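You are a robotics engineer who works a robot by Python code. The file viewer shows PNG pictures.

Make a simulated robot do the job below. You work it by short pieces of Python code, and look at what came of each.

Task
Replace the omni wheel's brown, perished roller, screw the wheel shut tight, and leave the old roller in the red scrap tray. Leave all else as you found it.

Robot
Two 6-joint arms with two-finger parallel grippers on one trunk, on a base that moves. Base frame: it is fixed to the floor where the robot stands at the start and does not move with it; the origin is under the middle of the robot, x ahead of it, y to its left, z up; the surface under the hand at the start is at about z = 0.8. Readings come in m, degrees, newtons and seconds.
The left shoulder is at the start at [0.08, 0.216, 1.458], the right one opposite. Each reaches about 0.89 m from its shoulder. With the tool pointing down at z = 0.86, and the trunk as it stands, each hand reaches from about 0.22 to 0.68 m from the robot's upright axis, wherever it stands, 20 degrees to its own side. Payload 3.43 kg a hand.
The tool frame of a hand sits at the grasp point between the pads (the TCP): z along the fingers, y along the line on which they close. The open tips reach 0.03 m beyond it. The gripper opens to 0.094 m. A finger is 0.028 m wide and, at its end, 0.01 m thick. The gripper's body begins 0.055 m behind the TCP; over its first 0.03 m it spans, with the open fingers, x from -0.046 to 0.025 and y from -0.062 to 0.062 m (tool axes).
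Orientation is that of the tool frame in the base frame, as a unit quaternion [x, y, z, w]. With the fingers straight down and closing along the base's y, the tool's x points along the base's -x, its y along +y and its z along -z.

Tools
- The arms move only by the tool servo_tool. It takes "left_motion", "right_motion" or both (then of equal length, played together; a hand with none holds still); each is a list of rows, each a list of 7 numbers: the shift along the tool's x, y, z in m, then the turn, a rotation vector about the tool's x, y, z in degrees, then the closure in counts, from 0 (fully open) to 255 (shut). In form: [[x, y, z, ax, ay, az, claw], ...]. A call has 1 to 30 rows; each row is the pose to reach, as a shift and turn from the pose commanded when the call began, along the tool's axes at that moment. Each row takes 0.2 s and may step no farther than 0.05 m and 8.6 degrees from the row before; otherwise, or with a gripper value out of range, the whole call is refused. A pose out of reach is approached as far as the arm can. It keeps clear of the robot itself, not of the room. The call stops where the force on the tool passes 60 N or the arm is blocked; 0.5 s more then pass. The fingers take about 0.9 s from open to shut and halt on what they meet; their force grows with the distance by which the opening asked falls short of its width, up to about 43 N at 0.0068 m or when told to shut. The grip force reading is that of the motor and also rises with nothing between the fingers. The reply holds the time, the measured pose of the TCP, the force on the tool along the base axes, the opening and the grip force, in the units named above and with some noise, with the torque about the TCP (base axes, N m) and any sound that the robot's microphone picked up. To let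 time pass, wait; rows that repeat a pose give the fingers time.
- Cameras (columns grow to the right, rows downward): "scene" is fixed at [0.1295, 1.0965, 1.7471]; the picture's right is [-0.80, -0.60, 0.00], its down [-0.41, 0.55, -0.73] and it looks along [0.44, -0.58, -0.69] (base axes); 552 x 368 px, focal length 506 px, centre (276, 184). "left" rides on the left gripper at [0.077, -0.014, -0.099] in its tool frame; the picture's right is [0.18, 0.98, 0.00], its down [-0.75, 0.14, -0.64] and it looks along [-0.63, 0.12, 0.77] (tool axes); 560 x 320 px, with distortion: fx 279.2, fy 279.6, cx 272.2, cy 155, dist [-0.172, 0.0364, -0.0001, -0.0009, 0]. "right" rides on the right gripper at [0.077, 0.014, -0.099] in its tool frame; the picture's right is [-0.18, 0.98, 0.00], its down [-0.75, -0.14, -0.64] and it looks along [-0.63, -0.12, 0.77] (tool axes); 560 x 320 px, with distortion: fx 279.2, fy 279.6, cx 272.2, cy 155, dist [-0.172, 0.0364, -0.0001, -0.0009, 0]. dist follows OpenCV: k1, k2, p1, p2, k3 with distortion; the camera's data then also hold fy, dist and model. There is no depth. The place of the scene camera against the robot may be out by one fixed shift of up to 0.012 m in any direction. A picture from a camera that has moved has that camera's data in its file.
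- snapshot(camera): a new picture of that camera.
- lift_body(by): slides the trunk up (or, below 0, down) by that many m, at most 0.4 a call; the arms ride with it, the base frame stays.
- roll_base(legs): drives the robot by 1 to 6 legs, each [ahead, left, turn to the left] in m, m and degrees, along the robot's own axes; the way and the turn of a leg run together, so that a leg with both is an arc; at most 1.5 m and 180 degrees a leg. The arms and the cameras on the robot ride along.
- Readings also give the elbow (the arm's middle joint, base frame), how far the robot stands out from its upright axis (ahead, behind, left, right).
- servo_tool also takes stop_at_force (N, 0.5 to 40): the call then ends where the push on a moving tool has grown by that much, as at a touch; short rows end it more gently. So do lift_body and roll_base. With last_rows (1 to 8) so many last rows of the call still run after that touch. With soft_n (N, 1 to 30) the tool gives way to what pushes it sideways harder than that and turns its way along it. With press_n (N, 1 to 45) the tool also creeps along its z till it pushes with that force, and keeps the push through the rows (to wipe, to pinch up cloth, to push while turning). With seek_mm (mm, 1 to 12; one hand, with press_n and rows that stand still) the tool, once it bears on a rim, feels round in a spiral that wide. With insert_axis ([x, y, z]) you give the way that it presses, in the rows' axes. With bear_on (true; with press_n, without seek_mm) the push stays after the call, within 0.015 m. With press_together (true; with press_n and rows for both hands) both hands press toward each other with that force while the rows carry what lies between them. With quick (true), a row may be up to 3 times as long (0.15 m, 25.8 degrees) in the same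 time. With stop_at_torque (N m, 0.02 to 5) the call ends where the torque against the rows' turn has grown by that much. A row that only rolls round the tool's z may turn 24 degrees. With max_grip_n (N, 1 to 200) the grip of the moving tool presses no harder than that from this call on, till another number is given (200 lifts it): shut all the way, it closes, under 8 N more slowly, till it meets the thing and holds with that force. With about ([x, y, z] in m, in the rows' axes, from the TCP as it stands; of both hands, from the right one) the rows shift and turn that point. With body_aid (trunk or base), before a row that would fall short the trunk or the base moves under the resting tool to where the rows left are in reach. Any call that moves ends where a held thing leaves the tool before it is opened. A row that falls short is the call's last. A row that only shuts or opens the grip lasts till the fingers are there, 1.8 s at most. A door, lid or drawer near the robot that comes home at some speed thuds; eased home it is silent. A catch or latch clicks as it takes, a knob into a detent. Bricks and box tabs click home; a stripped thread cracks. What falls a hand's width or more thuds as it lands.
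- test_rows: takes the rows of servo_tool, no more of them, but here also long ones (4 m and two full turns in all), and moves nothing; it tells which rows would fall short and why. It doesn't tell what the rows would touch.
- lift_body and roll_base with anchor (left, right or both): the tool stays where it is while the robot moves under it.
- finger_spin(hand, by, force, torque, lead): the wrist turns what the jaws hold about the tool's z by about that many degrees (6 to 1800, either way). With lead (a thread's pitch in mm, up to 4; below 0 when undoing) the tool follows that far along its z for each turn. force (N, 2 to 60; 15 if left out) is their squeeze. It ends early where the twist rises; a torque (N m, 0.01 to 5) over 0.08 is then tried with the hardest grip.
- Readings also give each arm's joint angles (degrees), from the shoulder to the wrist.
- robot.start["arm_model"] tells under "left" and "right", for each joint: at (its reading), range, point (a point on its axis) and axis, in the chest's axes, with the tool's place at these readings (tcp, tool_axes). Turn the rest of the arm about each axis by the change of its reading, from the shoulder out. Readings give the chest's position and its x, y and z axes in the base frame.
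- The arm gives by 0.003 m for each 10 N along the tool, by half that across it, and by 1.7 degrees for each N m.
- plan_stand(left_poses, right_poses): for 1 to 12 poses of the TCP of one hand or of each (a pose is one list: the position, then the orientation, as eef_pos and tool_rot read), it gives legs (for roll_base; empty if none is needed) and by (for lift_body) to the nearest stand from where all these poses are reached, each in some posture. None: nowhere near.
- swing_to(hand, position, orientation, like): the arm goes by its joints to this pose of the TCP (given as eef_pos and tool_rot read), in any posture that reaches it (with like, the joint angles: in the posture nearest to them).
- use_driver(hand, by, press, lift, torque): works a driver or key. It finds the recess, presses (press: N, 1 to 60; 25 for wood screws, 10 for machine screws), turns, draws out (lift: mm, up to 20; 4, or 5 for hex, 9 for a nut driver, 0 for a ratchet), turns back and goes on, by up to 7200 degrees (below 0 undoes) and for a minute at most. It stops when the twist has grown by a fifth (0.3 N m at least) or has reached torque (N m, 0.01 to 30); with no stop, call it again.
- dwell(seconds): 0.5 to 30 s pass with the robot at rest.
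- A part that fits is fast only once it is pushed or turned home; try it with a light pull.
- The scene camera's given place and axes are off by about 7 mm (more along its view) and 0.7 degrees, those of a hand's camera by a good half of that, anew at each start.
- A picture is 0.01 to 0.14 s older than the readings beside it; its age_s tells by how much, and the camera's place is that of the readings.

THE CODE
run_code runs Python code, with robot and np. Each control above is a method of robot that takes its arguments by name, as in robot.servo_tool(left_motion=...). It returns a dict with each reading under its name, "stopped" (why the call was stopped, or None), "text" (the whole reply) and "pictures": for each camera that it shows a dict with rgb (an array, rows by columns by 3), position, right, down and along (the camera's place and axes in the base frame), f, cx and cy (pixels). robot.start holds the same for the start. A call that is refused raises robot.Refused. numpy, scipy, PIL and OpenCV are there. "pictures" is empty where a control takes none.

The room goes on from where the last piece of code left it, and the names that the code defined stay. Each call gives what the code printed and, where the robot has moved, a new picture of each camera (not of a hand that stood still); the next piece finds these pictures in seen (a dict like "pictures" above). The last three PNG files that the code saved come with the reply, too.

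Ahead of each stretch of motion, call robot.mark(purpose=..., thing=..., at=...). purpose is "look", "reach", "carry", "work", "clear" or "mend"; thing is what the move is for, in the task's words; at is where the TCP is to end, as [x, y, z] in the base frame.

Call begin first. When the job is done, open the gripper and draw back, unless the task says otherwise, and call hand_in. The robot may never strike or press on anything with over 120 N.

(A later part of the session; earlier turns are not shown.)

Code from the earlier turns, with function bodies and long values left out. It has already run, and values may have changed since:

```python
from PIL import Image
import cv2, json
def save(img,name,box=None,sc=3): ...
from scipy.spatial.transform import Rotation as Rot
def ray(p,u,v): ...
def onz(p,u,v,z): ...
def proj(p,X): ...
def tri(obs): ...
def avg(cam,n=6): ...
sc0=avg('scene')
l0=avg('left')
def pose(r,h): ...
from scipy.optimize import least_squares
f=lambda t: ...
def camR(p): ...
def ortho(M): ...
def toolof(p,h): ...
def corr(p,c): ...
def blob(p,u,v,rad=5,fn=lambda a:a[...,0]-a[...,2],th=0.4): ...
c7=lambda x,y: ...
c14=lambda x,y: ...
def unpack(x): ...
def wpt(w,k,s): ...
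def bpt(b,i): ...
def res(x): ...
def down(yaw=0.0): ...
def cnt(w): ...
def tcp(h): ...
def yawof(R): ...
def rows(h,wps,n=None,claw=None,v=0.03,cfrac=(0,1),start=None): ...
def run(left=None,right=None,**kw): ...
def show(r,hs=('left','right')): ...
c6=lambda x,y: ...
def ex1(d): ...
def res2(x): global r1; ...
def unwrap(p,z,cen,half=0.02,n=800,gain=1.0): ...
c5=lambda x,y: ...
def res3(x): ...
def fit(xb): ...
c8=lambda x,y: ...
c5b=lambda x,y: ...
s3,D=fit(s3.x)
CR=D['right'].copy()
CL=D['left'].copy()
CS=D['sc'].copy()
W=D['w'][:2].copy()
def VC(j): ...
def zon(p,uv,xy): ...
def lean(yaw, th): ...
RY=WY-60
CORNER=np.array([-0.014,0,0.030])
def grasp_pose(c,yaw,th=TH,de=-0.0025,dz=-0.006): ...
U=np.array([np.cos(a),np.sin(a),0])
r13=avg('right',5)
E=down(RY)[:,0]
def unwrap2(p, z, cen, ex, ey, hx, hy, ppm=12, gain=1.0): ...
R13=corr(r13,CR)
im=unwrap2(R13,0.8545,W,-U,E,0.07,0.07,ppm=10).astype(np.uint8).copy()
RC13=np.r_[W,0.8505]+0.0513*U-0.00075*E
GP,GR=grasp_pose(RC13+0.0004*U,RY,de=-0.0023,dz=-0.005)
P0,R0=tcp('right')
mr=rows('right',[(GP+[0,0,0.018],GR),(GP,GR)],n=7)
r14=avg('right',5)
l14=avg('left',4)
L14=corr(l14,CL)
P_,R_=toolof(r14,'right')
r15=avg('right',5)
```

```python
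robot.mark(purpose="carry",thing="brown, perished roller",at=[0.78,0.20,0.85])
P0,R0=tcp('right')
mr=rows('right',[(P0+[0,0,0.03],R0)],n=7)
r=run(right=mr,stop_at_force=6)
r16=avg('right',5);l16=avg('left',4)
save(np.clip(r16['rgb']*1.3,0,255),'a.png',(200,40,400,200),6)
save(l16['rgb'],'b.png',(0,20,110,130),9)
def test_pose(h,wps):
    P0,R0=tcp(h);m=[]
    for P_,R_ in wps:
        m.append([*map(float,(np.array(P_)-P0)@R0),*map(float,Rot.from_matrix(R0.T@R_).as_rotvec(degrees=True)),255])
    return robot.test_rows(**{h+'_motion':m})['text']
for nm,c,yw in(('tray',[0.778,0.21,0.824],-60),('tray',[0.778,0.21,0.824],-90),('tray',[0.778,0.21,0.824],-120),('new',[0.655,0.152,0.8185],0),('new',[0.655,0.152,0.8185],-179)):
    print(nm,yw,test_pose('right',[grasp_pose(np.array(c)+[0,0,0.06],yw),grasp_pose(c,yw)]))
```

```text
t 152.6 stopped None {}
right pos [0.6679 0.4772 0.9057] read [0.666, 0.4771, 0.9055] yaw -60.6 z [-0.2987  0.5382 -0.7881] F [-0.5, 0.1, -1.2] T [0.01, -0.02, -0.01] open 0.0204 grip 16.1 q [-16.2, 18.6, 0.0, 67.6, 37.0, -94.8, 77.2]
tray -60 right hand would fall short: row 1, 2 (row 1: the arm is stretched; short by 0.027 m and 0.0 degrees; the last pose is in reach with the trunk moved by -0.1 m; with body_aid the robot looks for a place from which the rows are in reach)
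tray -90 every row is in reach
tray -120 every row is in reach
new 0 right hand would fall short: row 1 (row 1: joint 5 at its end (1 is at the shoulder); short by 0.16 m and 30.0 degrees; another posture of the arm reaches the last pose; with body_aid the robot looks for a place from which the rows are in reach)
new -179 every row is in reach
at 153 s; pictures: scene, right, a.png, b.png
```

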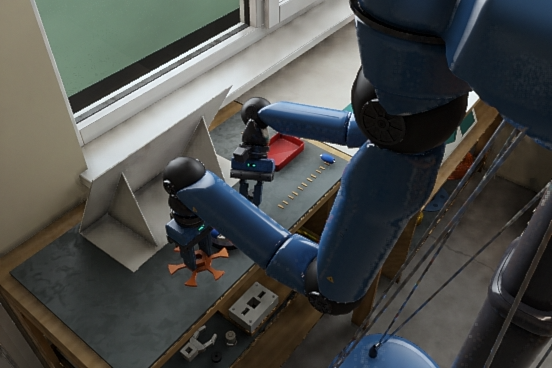

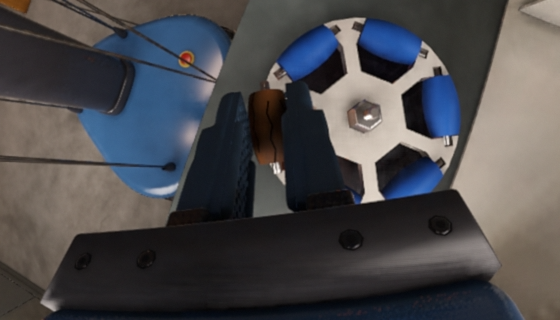

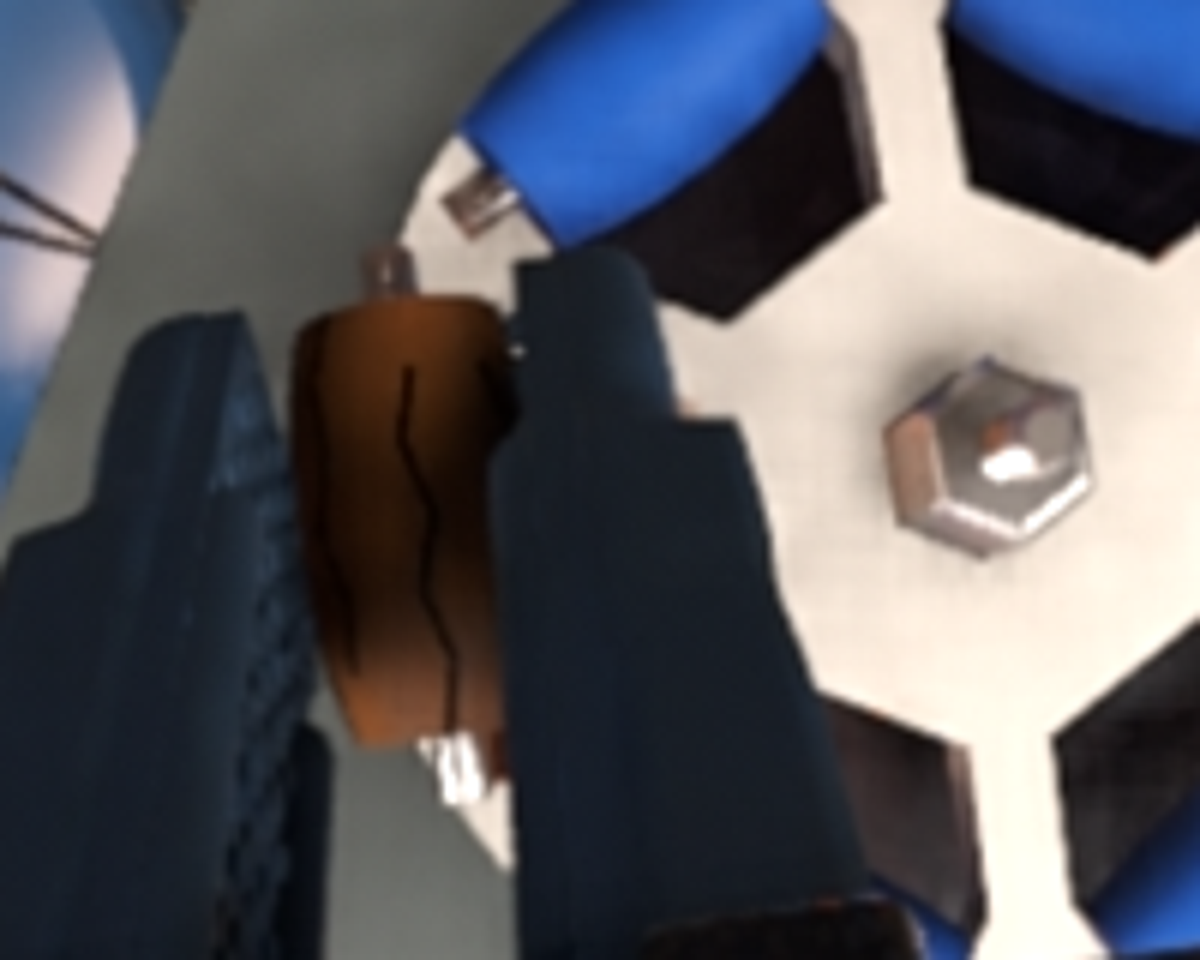

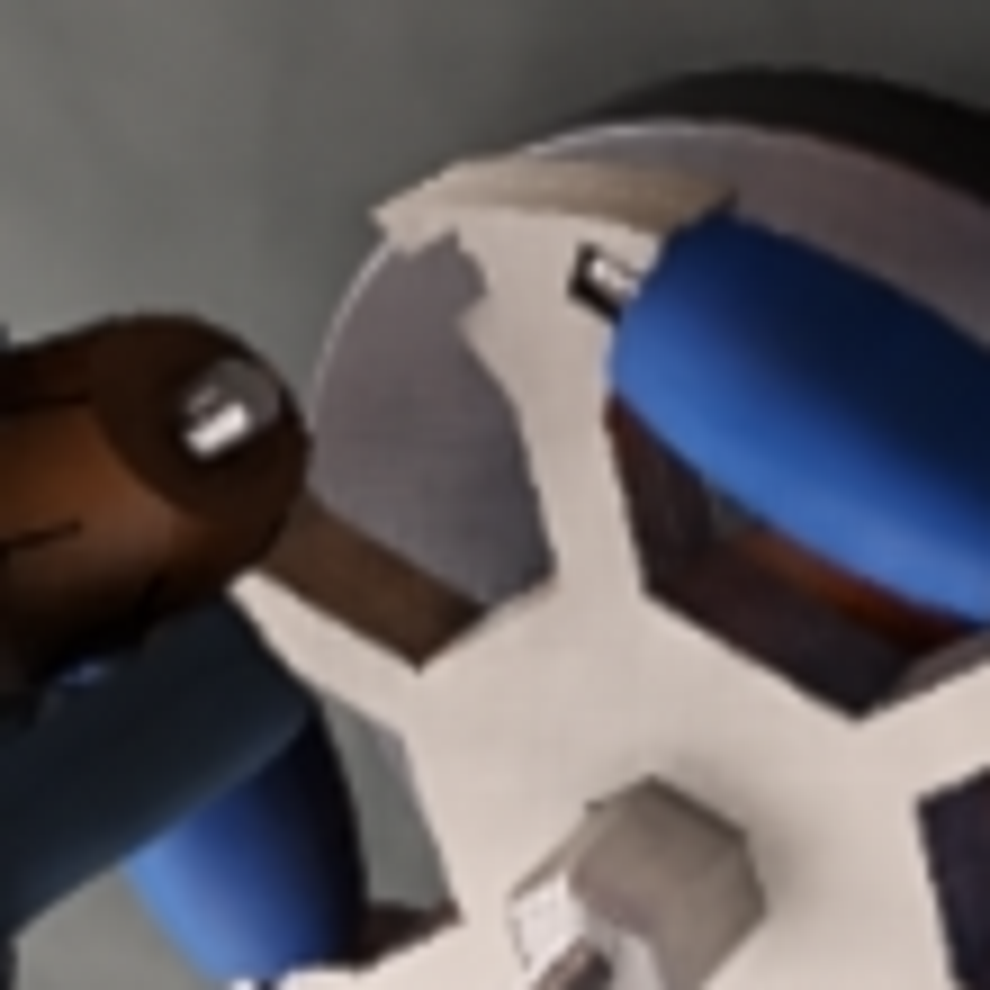

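```python
TR=np.array([0.781,0.208,0.0])
w1=grasp_pose([0.70,0.39,0.885],-80);w2=grasp_pose([0.772,0.23,0.875],-115);w3=grasp_pose(TR+[0,0,0.832],-122)
mr=rows('right',[w1,w2,w3],v=0.042)
print(len(mr),robot.test_rows(right_motion=mr)['text'])
r=run(right=mr)
r17=avg('right',3)
save(r17['rgb'],'a.png',None,2)
```

```text
11 every row is in reach
t 155.3 stopped None {}
right pos [0.7745 0.1991 0.8605] read [0.7739, 0.198, 0.8596] yaw -122.0 z [ 0.3238  0.5202 -0.7903] F [0.4, -0.9, -0.4] T [0.05, 0.01, 0.03] open 0.0204 grip 16.5 q [18.7, 18.1, 0.0, 59.8, 38.6, -72.4, 93.1]
at 155 s; pictures: scene, right, a.png
```

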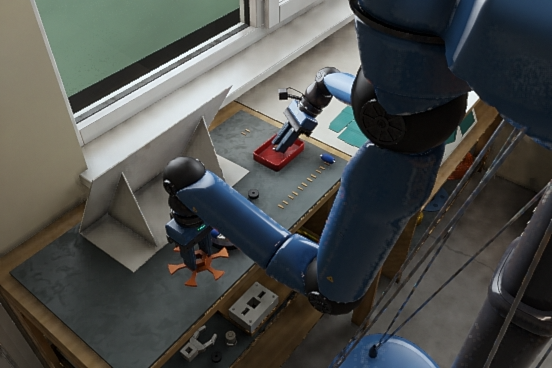

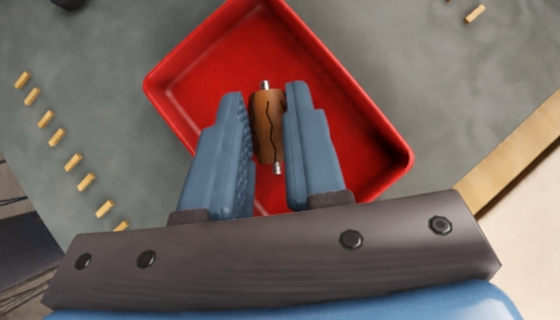

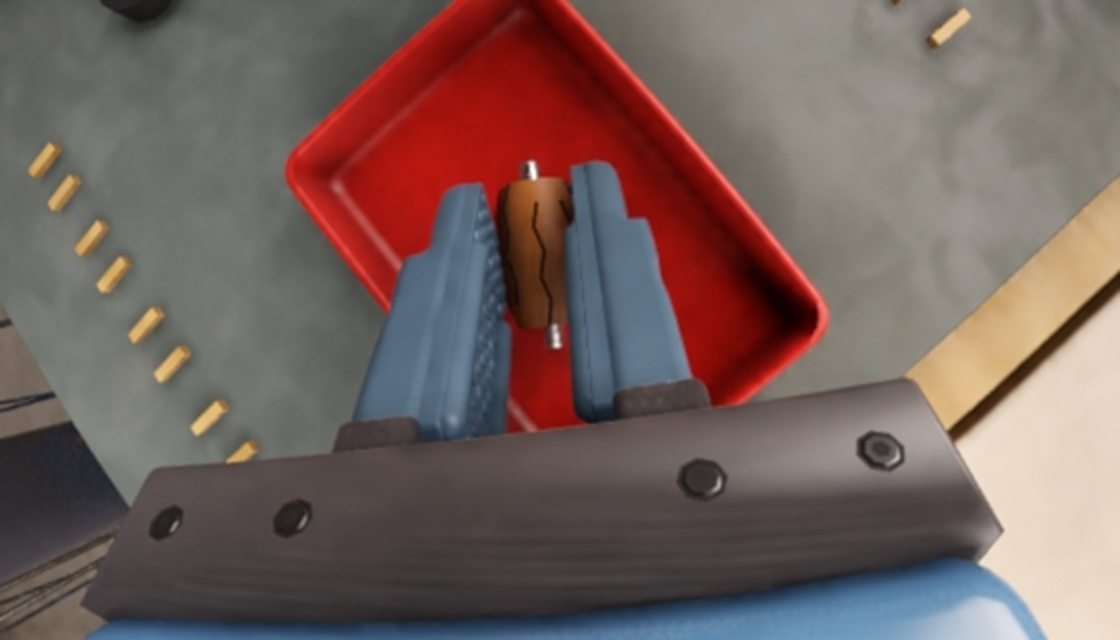

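```python
P0,R0=tcp('right')
mr=rows('right',[(P0+[0,0,-0.017],R0)],n=7)
r=run(right=mr,stop_at_force=2.5)
robot.mark(purpose="clear",thing="brown, perished roller",at=[0.77,0.2,0.90])
r=run(right=[[0,0,0,0,0,0,int(cnt(0.034))]])
r18=avg('right',2);sc2=avg('scene',6)
save(sc2['rgb'],'a.png',(305,140,350,180),20)
L0=VC(1);C=corr(sc0,CS)
for z in(0.817,0.819,0.821):
    print(z,onz(L0,35.3,144.6,z),onz(L0,45.3,168.5,z),onz(C,320.3,155,z))
print([bpt(D['bar'],i) for i in(10,11)])
save(l0['rgb'],'b.png',(20,135,70,180),20)
```

```text
t 157.0 stopped stopped in row 6 (right hand): the force on the tool changed by as much as was asked; the commanded pose now lies on the row's line, as far along as the tool got {}
right pos [0.7745 0.1989 0.8481] read [0.7744, 0.1982, 0.8487] yaw -121.8 z [ 0.3205  0.5218 -0.7906] F [0.0, 0.1, 1.1] T [0.03, 0.01, 0.05] open 0.0204 grip 16.4 q [18.6, 19.0, 0.0, 56.4, 39.2, -70.4, 91.4]
t 157.8 stopped None {'left_mean force': [-0.04, 0.16, -0.52], 'right_mean force': [0.15, 0.05, 0.53]}
right pos [0.7748 0.1989 0.8484] read [0.7746, 0.1982, 0.849] yaw -121.8 z [ 0.3209  0.5213 -0.7907] F [0.8, -0.1, -0.4] T [0.0, 0.01, -0.02] open 0.0341 grip 0.2 q [18.6, 19.0, 0.0, 56.4, 39.2, -70.4, 91.4]
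0.817 [0.6366 0.1471 0.817 ] [0.6881 0.146  0.817 ] [0.6819 0.1488 0.817 ]
0.819 [0.6346 0.1493 0.819 ] [0.6858 0.1481 0.819 ] [0.6807 0.1508 0.819 ]
0.821 [0.6326 0.1514 0.821 ] [0.6834 0.1503 0.821 ] [0.6795 0.1529 0.821 ]
[array([0.6526, 0.1609, 0.8113]), array([0.6526, 0.1428, 0.8113])]
at 158 s; pictures: scene, right, a.png, b.png
```

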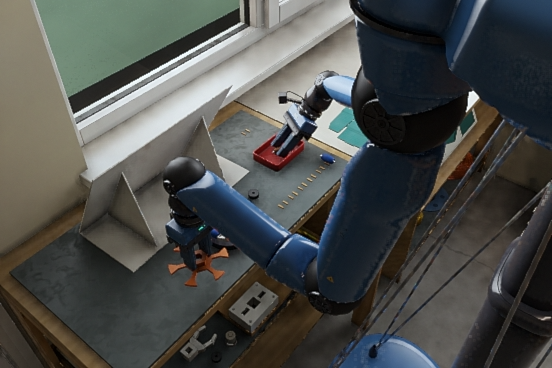

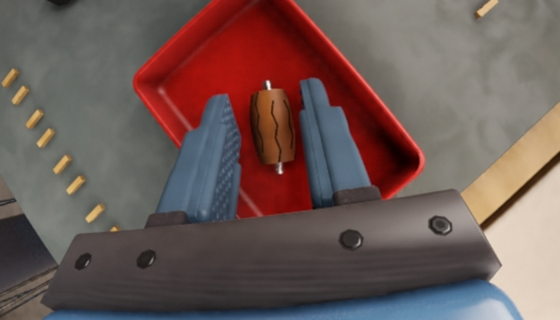

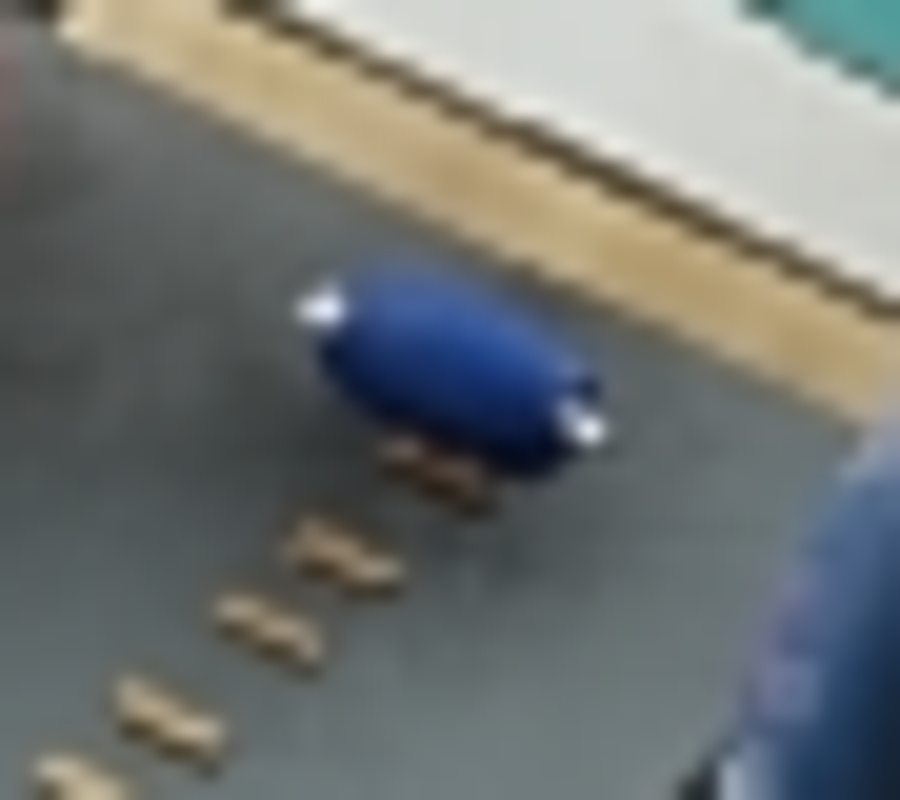

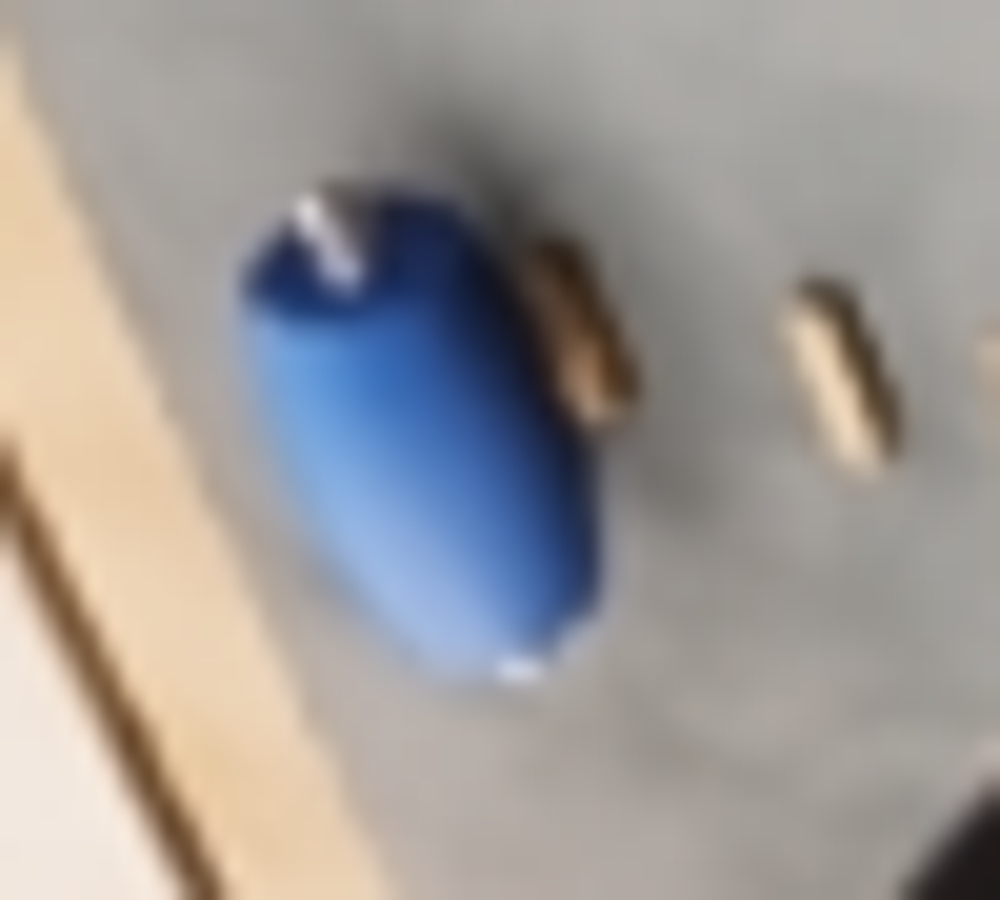

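```python
NC=np.array([0.655,0.1518,0.819]);NY=-179.7
P0,R0=tcp('right')
w1=(P0+[0,0,0.028],R0);w2=grasp_pose([0.735,0.185,0.868],-142);w3=grasp_pose(NC+[0,0,0.03],NY)
mr=rows('right',[w1,w2,w3],v=0.04,claw=cnt(0.031),cfrac=(0.4,0.8))
print(len(mr),robot.test_rows(right_motion=mr)['text'])
robot.mark(purpose="reach",thing="new blue roller",at=[float(x) for x in grasp_pose(NC,NY)[0]])
r=run(right=mr)
r19=avg('right',5);R19=corr(r19,CR)
im=unwrap2(R19,0.819,NC,np.array([0,-1.,0]),np.array([1.,0,0]),0.04,0.04,ppm=12).astype(np.uint8).copy()
cv2.drawMarker(im,(480,480),(0,255,0),cv2.MARKER_CROSS,30,1)
save(im,'a.png',None,1);print(R19['position'])
```

```text
12 every row is in reach
t 160.9 stopped None {}
right pos [0.6443 0.1524 0.8758] read [0.644, 0.1519, 0.8753] yaw -179.7 z [ 0.6195  0.0046 -0.785 ] F [0.1, -0.7, -0.3] T [0.0, 0.0, 0.0] open 0.0323 grip 0.0 q [19.8, -15.7, 0.0, 101.1, 16.0, -50.0, 153.9]
[0.6432 0.1369 0.9936]
at 161 s; pictures: scene, right, a.png
```

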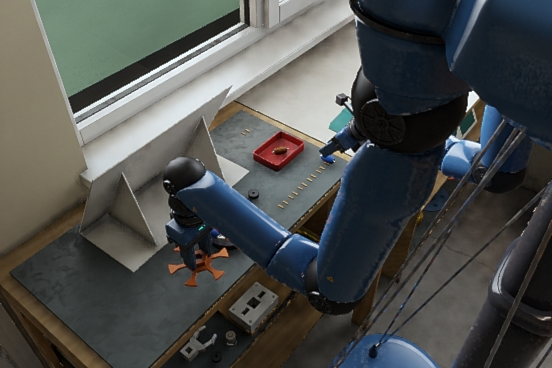

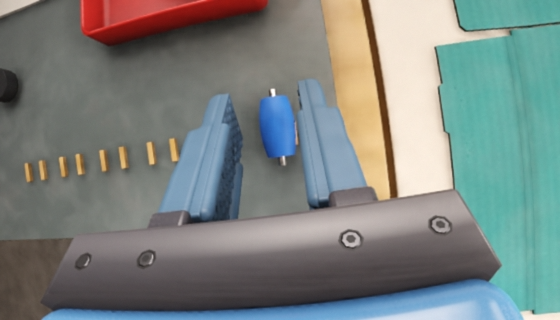

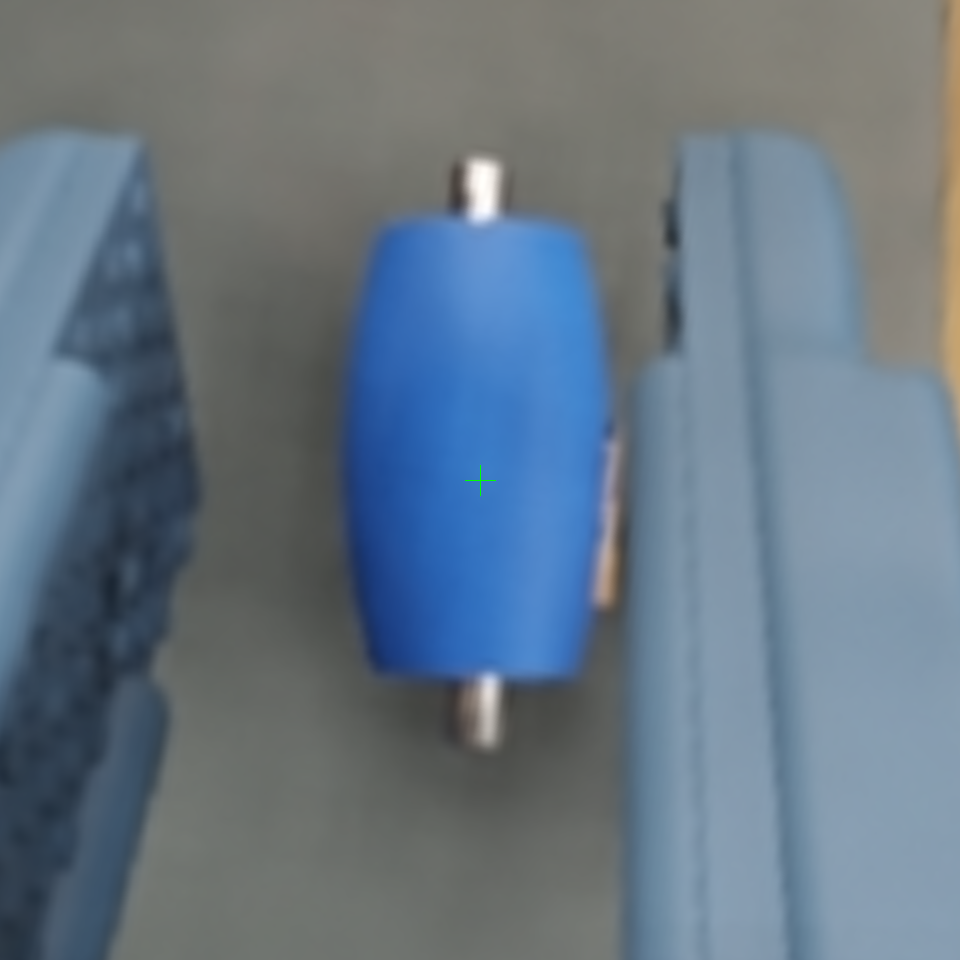

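```python
def un2uv(p,z,cen,ex,ey,hx,hy,ppm,px,py):
    X=np.array([cen[0],cen[1],z])+(px/ppm/1000-hx)*ex+(hy-py/ppm/1000)*ey
    return proj(p,X)[0]
ex,ey=np.array([0,-1.,0]),np.array([1.,0,0])
far=un2uv(R19,0.819,NC,ex,ey,.04,.04,12,481,159);near=un2uv(R19,0.819,NC,ex,ey,.04,.04,12,475,746)
C=corr(sc0,CS)
print('far',tri([(R19,*far),(L0,46.75,167.75)]),tri([(R19,*far),(C,320,154.75)]))
print('near',tri([(R19,*near),(L0,36.15,144.25)]),tri([(R19,*near),(C,334.25,161)]))
# the old roller as it lay in the tray and in the hand
R18=corr(r18,CR);P_,R_=toolof(r18,'right');yw=yawof(R_);e=down(yw)[:,0];yy=down(yw)[:,1]
cen=P_+R_@CORNER+0.0023*e
im=unwrap2(R18,cen[2]+0.006,cen,yy,e,0.04,0.04,ppm=12).astype(np.uint8).copy();cv2.drawMarker(im,(480,480),(0,255,0),cv2.MARKER_CROSS,30,1)
save(im,'a.png',None,1);print(cen)
R15=corr(r15,CR);P_,R_=toolof(r15,'right');yw=yawof(R_);e=down(yw)[:,0];yy=down(yw)[:,1]
cen=P_+R_@CORNER+0.0023*e
im=unwrap2(R15,0.8545,cen,yy,e,0.04,0.04,ppm=12,gain=1.3).astype(np.uint8).copy();cv2.drawMarker(im,(480,480),(0,255,0),cv2.MARKER_CROSS,30,1)
save(im,'b.png',None,1);print(cen)
```

```text
far (array([0.6822, 0.1521, 0.8194]), [0.0006252828093031836, 0.0006252828093031735]) (array([0.6814, 0.1516, 0.8201]), [8.513964035626386e-05, 8.513964035631687e-05])
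near (array([0.6328, 0.1521, 0.8198]), [5.594038179158981e-05, 5.594038179139186e-05]) (array([0.6334, 0.1521, 0.8226]), [0.0004423440728475148, 0.00044234407284756143])
[0.7798 0.2071 0.8161]
[0.6615 0.4861 0.8446]
at 161 s; pictures: a.png, b.png
```

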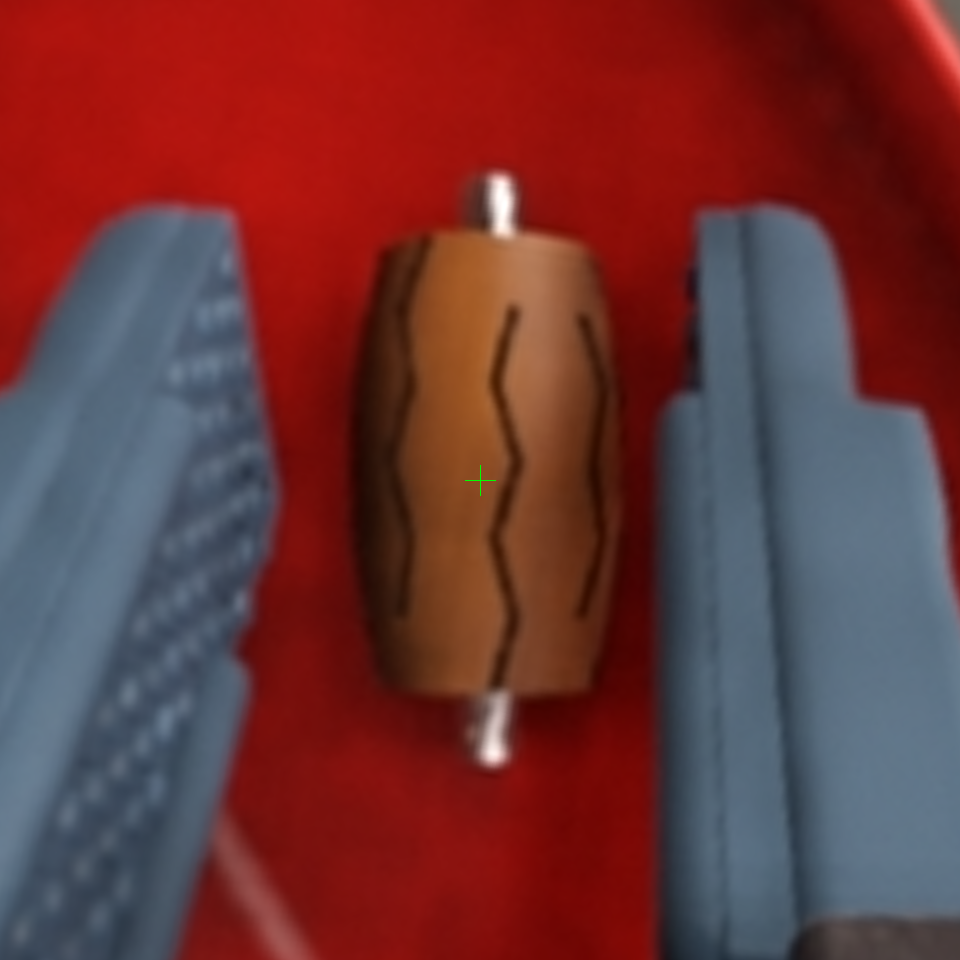

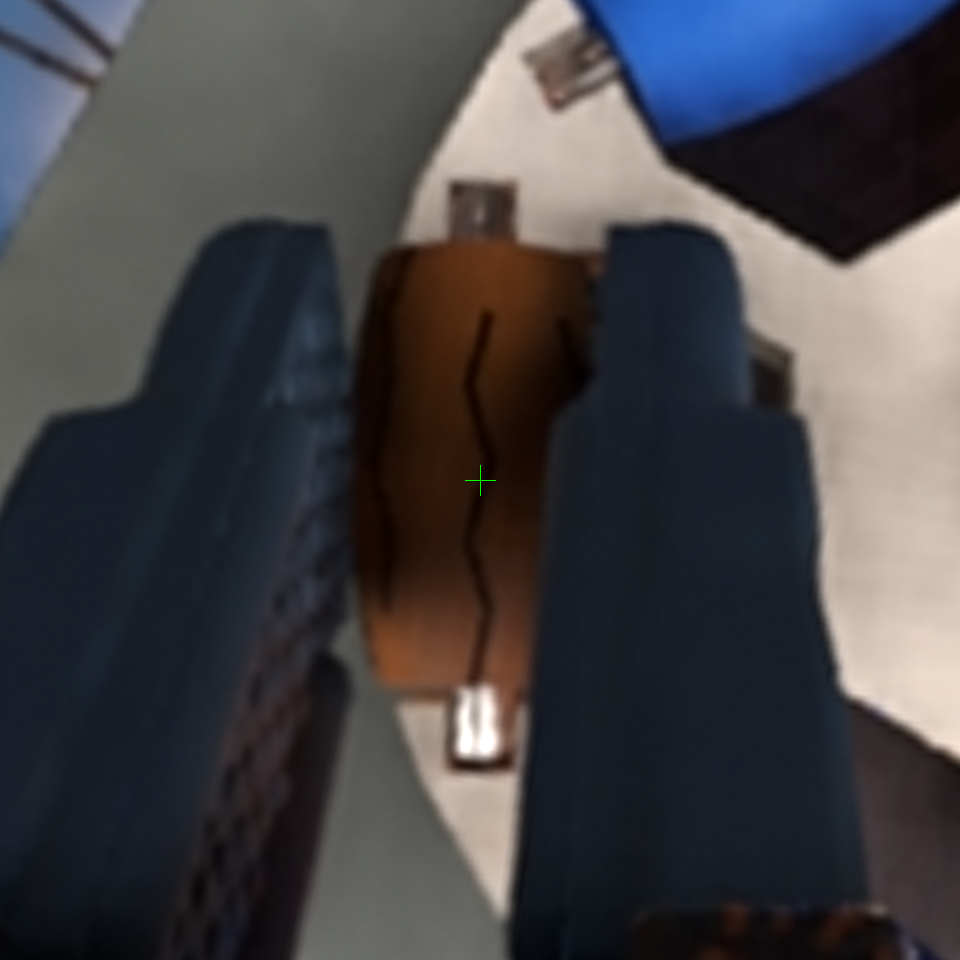

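```python
NC=np.array([0.6574,0.1520,0.8195]);NY=-180.4
GPn,GRn=grasp_pose(NC,NY,de=-0.0025,dz=-0.0052)
mr=rows('right',[(GPn+[0,0,0.016],GRn),(GPn,GRn)],n=7,claw=cnt(0.028))
r=run(right=mr,stop_at_force=4)
r20=avg('right',3)
def handview(p,name,zrel=0.0055,gain=1.0,zabs=None,h=0.04):
    Q=corr(p,CR);P_,R_=toolof(p,'right');yw=yawof(R_);e=down(yw)[:,0];yy=down(yw)[:,1]
    cen=P_+R_@CORNER+0.0025*e
    im=unwrap2(Q,cen[2]+zrel if zabs is None else zabs,cen,yy,e,h,h,ppm=12,gain=gain).astype(np.uint8).copy();c=im.shape[0]//2;cv2.drawMarker(im,(c,c),(0,255,0),cv2.MARKER_CROSS,30,1)
    save(im,name,None,1);print('pinch point',cen,'yaw',yw)
handview(r20,'a.png')
```

```text
t 162.7 stopped None {}
right pos [0.6472 0.1524 0.8456] read [0.6483, 0.1516, 0.8456] yaw 179.6 z [ 0.6125 -0.0057 -0.7905] F [-0.1, 0.8, 1.2] T [-0.03, -0.01, -0.03] open 0.0284 grip 0.0 q [19.1, -14.0, 0.0, 94.4, 16.0, -45.3, 153.6]
pinch point [0.657  0.1522 0.8133] yaw 179.60996740080677
at 163 s; pictures: scene, right, a.png
```

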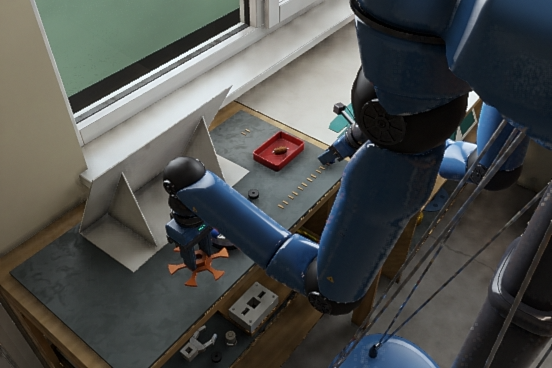

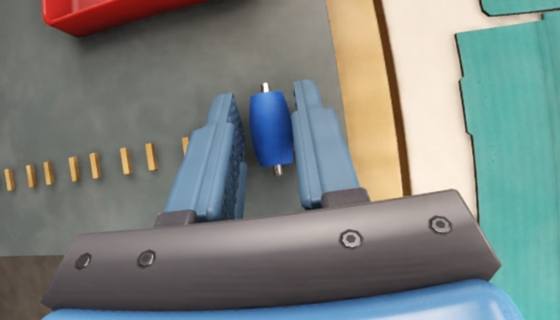

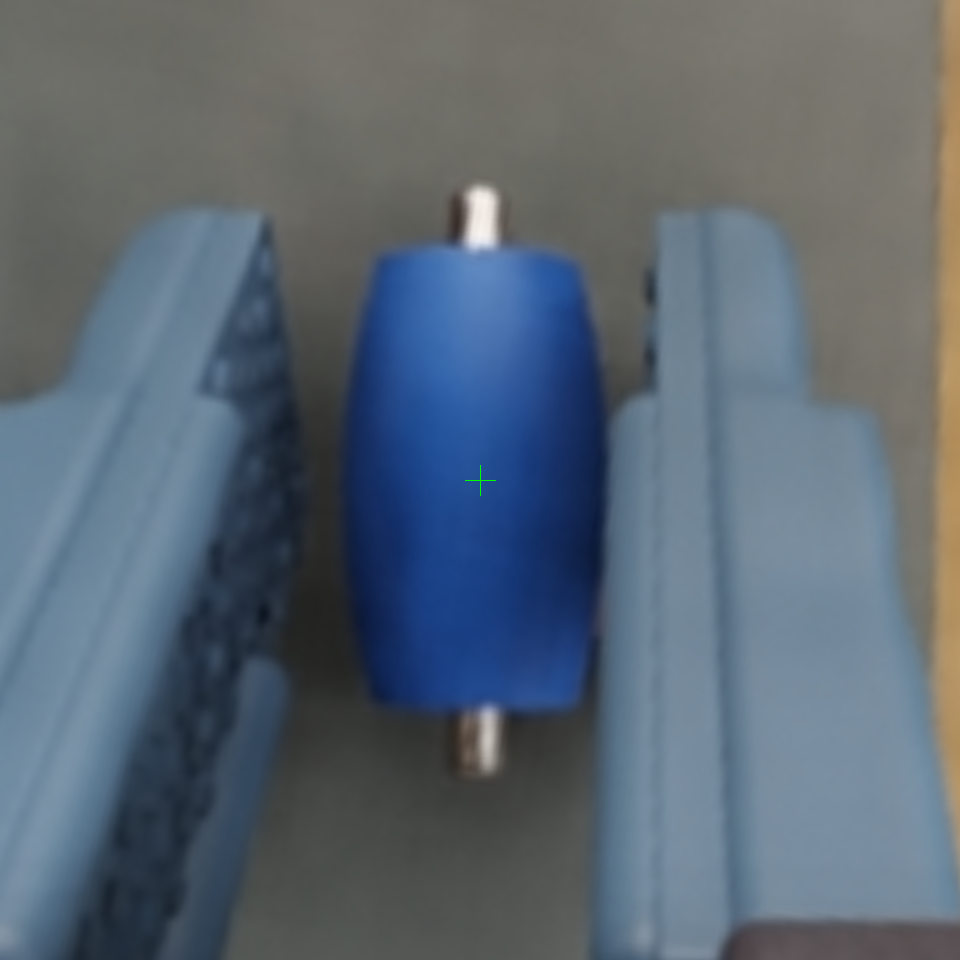

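```python
r=run(right=[[0,0,0,0,0,0,255]],max_grip_n=18)
r21=avg('right',3);handview(r21,'a.png')
assert 0.018<r['right_opening']<0.023
RC=np.array([0.6617,0.4860,0.8505])
P0,R0=tcp('right')
kw=dict(de=-0.0025,dz=-0.006)
wps=[(P0+[0,0,0.02],R0),grasp_pose([0.657,0.20,0.875],-160,**kw),grasp_pose([0.655,0.40,0.888],-80,**kw),grasp_pose(RC+[0,-0.004,0.032],RY,**kw),grasp_pose(RC+[0,0,0.018],RY,**kw)]
mr=rows('right',wps,v=0.035)
print(len(mr),robot.test_rows(right_motion=mr)['text'])
robot.mark(purpose="carry",thing="new blue roller",at=[float(x) for x in grasp_pose(RC,RY,**kw)[0]])
r=run(right=mr)
r22=avg('right',5);l22=avg('left',4)
handview(r22,'b.png',zabs=0.8545,h=0.05,gain=1.2)
save(l22['rgb'],'c.png',(0,20,110,130),9)
```

```text
t 163.7 stopped None {'left_mean force': [-0.15, -0.06, -0.06], 'right_mean force': [-0.01, -0.75, 0.81]}
right pos [0.6478 0.153  0.8473] read [0.6471, 0.1507, 0.8471] yaw 179.6 z [ 0.6146 -0.0067 -0.7888] F [-0.4, -0.1, 0.9] T [0.0, 0.0, 0.0] open 0.0201 grip 16.9 q [19.0, -14.1, 0.0, 94.7, 15.7, -45.3, 153.8]
pinch point [0.6577 0.1528 0.8151] yaw 179.62672671517808
25 every row is in reach
t 169.2 stopped None {}
right pos [0.6675 0.4769 0.894 ] read [0.6675, 0.4769, 0.8936] yaw -60.9 z [-0.2992  0.543  -0.7846] F [-0.5, -0.9, -0.6] T [0.01, 0.0, 0.01] open 0.0201 grip 16.4 q [-15.9, 19.2, 0.0, 64.3, 37.2, -92.7, 75.7]
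pinch point [0.6627 0.4858 0.8618] yaw -60.87057326359383
at 169 s; pictures: scene, right, a.png, b.png, c.png
```

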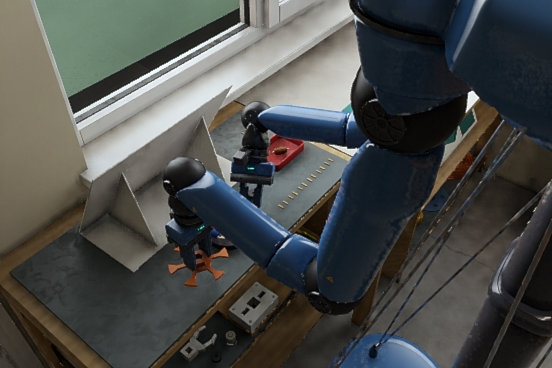

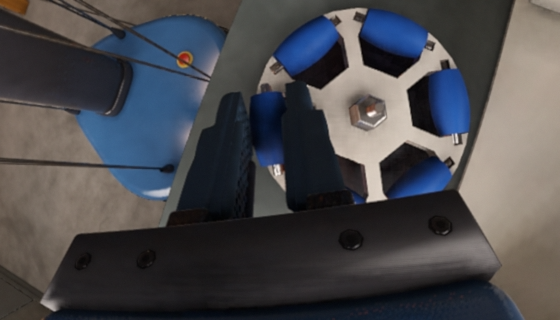

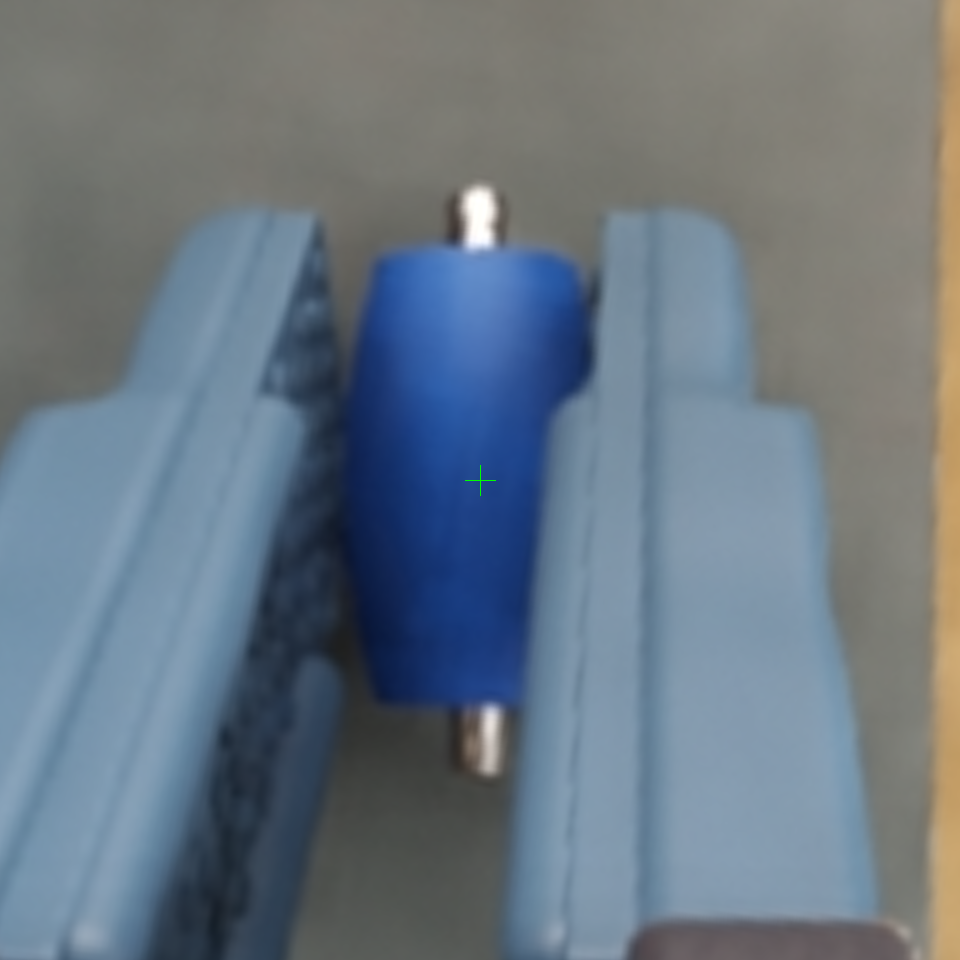

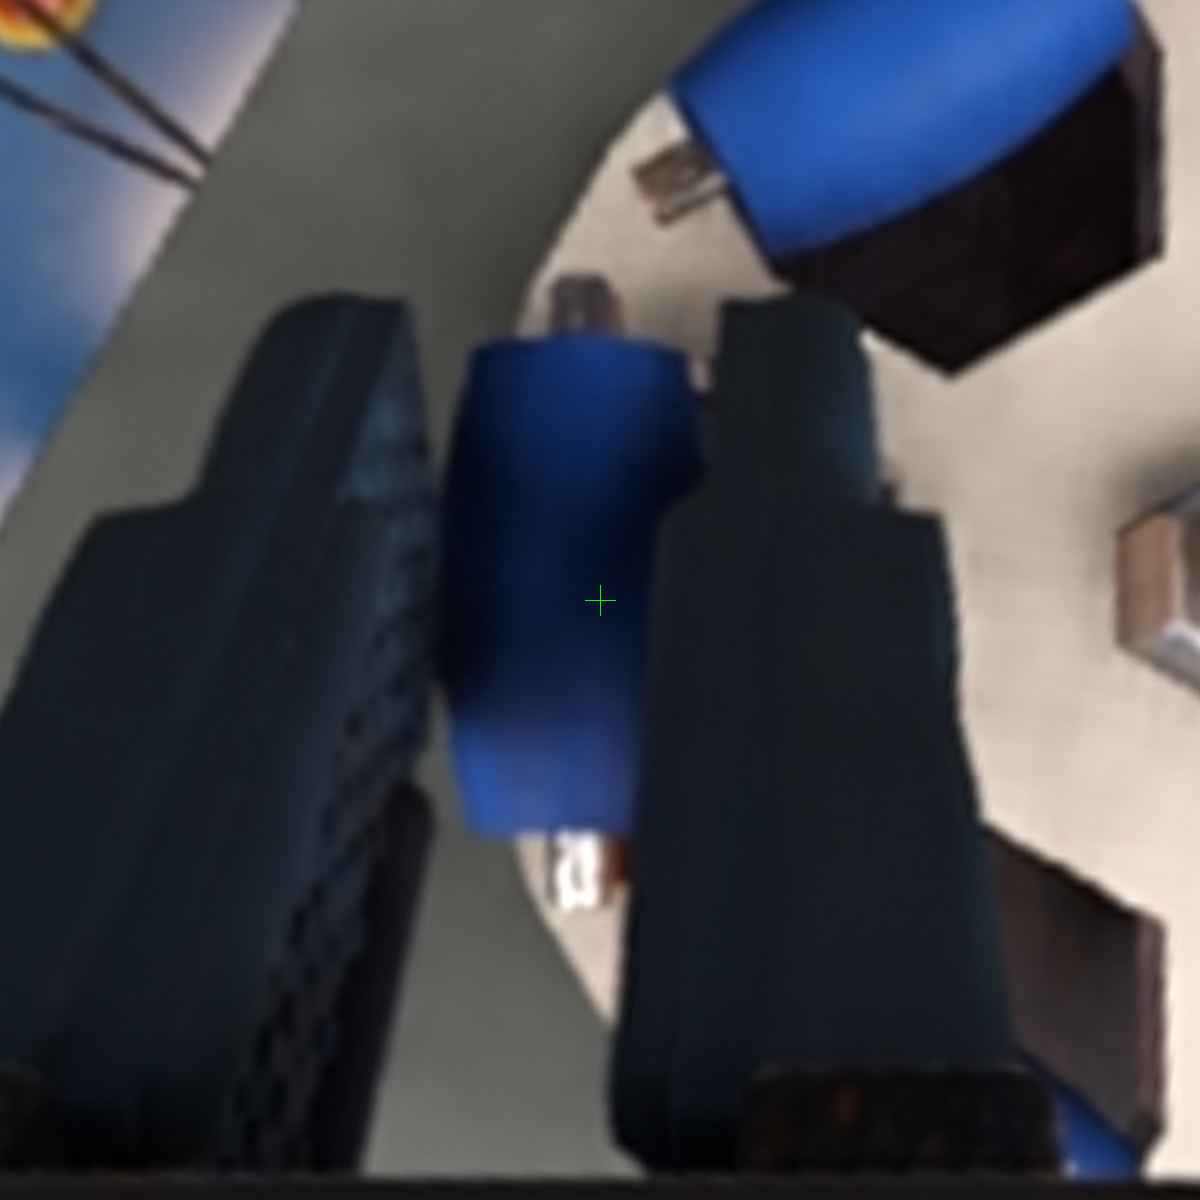

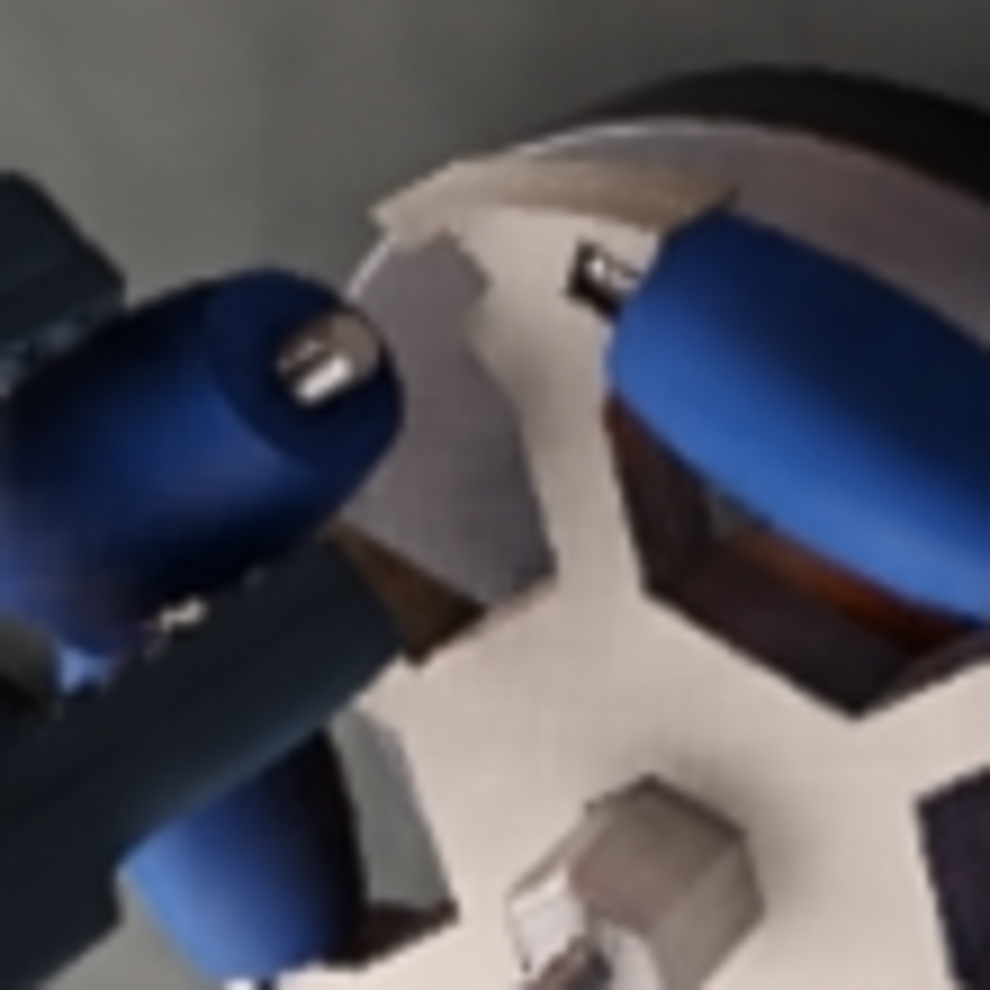

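```python
from scipy import ndimage as ni
def gray(p): return p['rgb'].astype(np.float32).mean(2)
# plate points (z 0.8545) near edges, seen in reference picture
def register(pref,pnew,cam,z,maskfn,cen,half=0.07,step=0.0003,c=None):
    c=CR if cam=='right' else CL
    A=corr(pref,c);B=corr(pnew,c)
    g=np.arange(-half,half,step);X,Y=np.meshgrid(g,g);Pts=np.stack([cen[0]+X.ravel(),cen[1]+Y.ravel(),np.full(X.size,z)],1)
    ua=proj(A,Pts);ub=proj(B,Pts);m=maskfn(Pts,ua,ub)
    Pts=Pts[m];ua=ua[m]
    ga=ni.gaussian_filter(gray(pref),0.7);gb=ni.gaussian_filter(gray(pnew),0.7)
    va=ni.map_coordinates(ga,ua[:,::-1].T,order=1)
    def f(x):
        Rz=Rot.from_euler('z',x[3]).as_matrix();c3=np.r_[cen[:2],z]
        Q=(Pts-c3)@Rz.T+c3+x[:3]
        return ni.map_coordinates(gb,proj(B,Q)[:,::-1].T,order=1)*x[4]+x[5]-va
    s=least_squares(f,[0,0,0,0,1,0],x_scale=[1e-3,1e-3,1e-3,1e-2,.1,10],loss='soft_l1',f_scale=6,diff_step=None,jac='3-point')
    return s.x,np.sqrt(np.mean(s.fun**2)),m.sum()
def mk(Pts,ua,ub):
    d=Pts[:,:2]-W;rr=np.linalg.norm(d,axis=1)
    ok=(rr>0.018)&(rr<0.036)
    for u in(ua,ub): ok&=(u[:,0]>330+np.clip(u[:,1]-110,0,None)*0.35)|(u[:,1]<76)
    for u in(ua,ub): ok&=(u[:,1]<185)&(u[:,1]>2)
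    return ok
for nm,p in(('r13',r13),('r14',r14),('r16',r16),('r22',r22)):
    x,e,n=register(r15,p,'right',0.8545,mk,RC)
    P_,R_=toolof(p,'right')
    pin=P_+R_@CORNER+0.0025*down(yawof(R_))[:,0]
    print(nm,x,e,n,'pinch in r15 frame',pin-x[:3],'yaw',yawof(R_)-np.degrees(x[3]))
P_,R_=toolof(r15,'right');print('r15',P_+R_@CORNER+0.0025*down(yawof(R_))[:,0],yawof(R_))
ims=[np.array(Image.fromarray(np.clip(p['rgb']*g,0,255).astype(np.uint8)).crop((245,72,295,182)).resize((400,880),Image.BICUBIC)) for p,g in((r16,1.5),(r22,1.5),(r17,1),(r21,1))]
im=np.concatenate(ims,1).copy()
for y in(70,815):cv2.line(im,(0,y),(1600,y),(0,255,0),1)
for k in range(4):cv2.line(im,(400*k+160,30),(400*k+270,850),(0,255,0),1)
save(im,'a.png',None,1)
```

```text
r13 [ 0.0011 -0.0004  0.0008 -0.0033  0.9668  0.7438] 7.045800194517174 18369 pinch in r15 frame [0.6611 0.4861 0.8752] yaw -60.473937031155955
r14 [ 0.0002  0.0005 -0.0002 -0.0009  1.0102  0.1488] 5.275561618971569 21354 pinch in r15 frame [0.6615 0.4856 0.8447] yaw -60.53712132883688
r16 [ 0.0014 -0.0002 -0.0003 -0.0013  0.9595 -0.1881] 5.386336130228571 18063 pinch in r15 frame [0.6617 0.4862 0.8738] yaw -60.5578936554259
r22 [ 0.     -0.0003 -0.0001 -0.0017  0.9849  0.5354] 3.655933280932182 19341 pinch in r15 frame [0.6627 0.486  0.8619] yaw -60.77117368953254
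r15 [0.6614 0.4863 0.8446] -60.58332578391303
at 169 s; pictures: a.png
```

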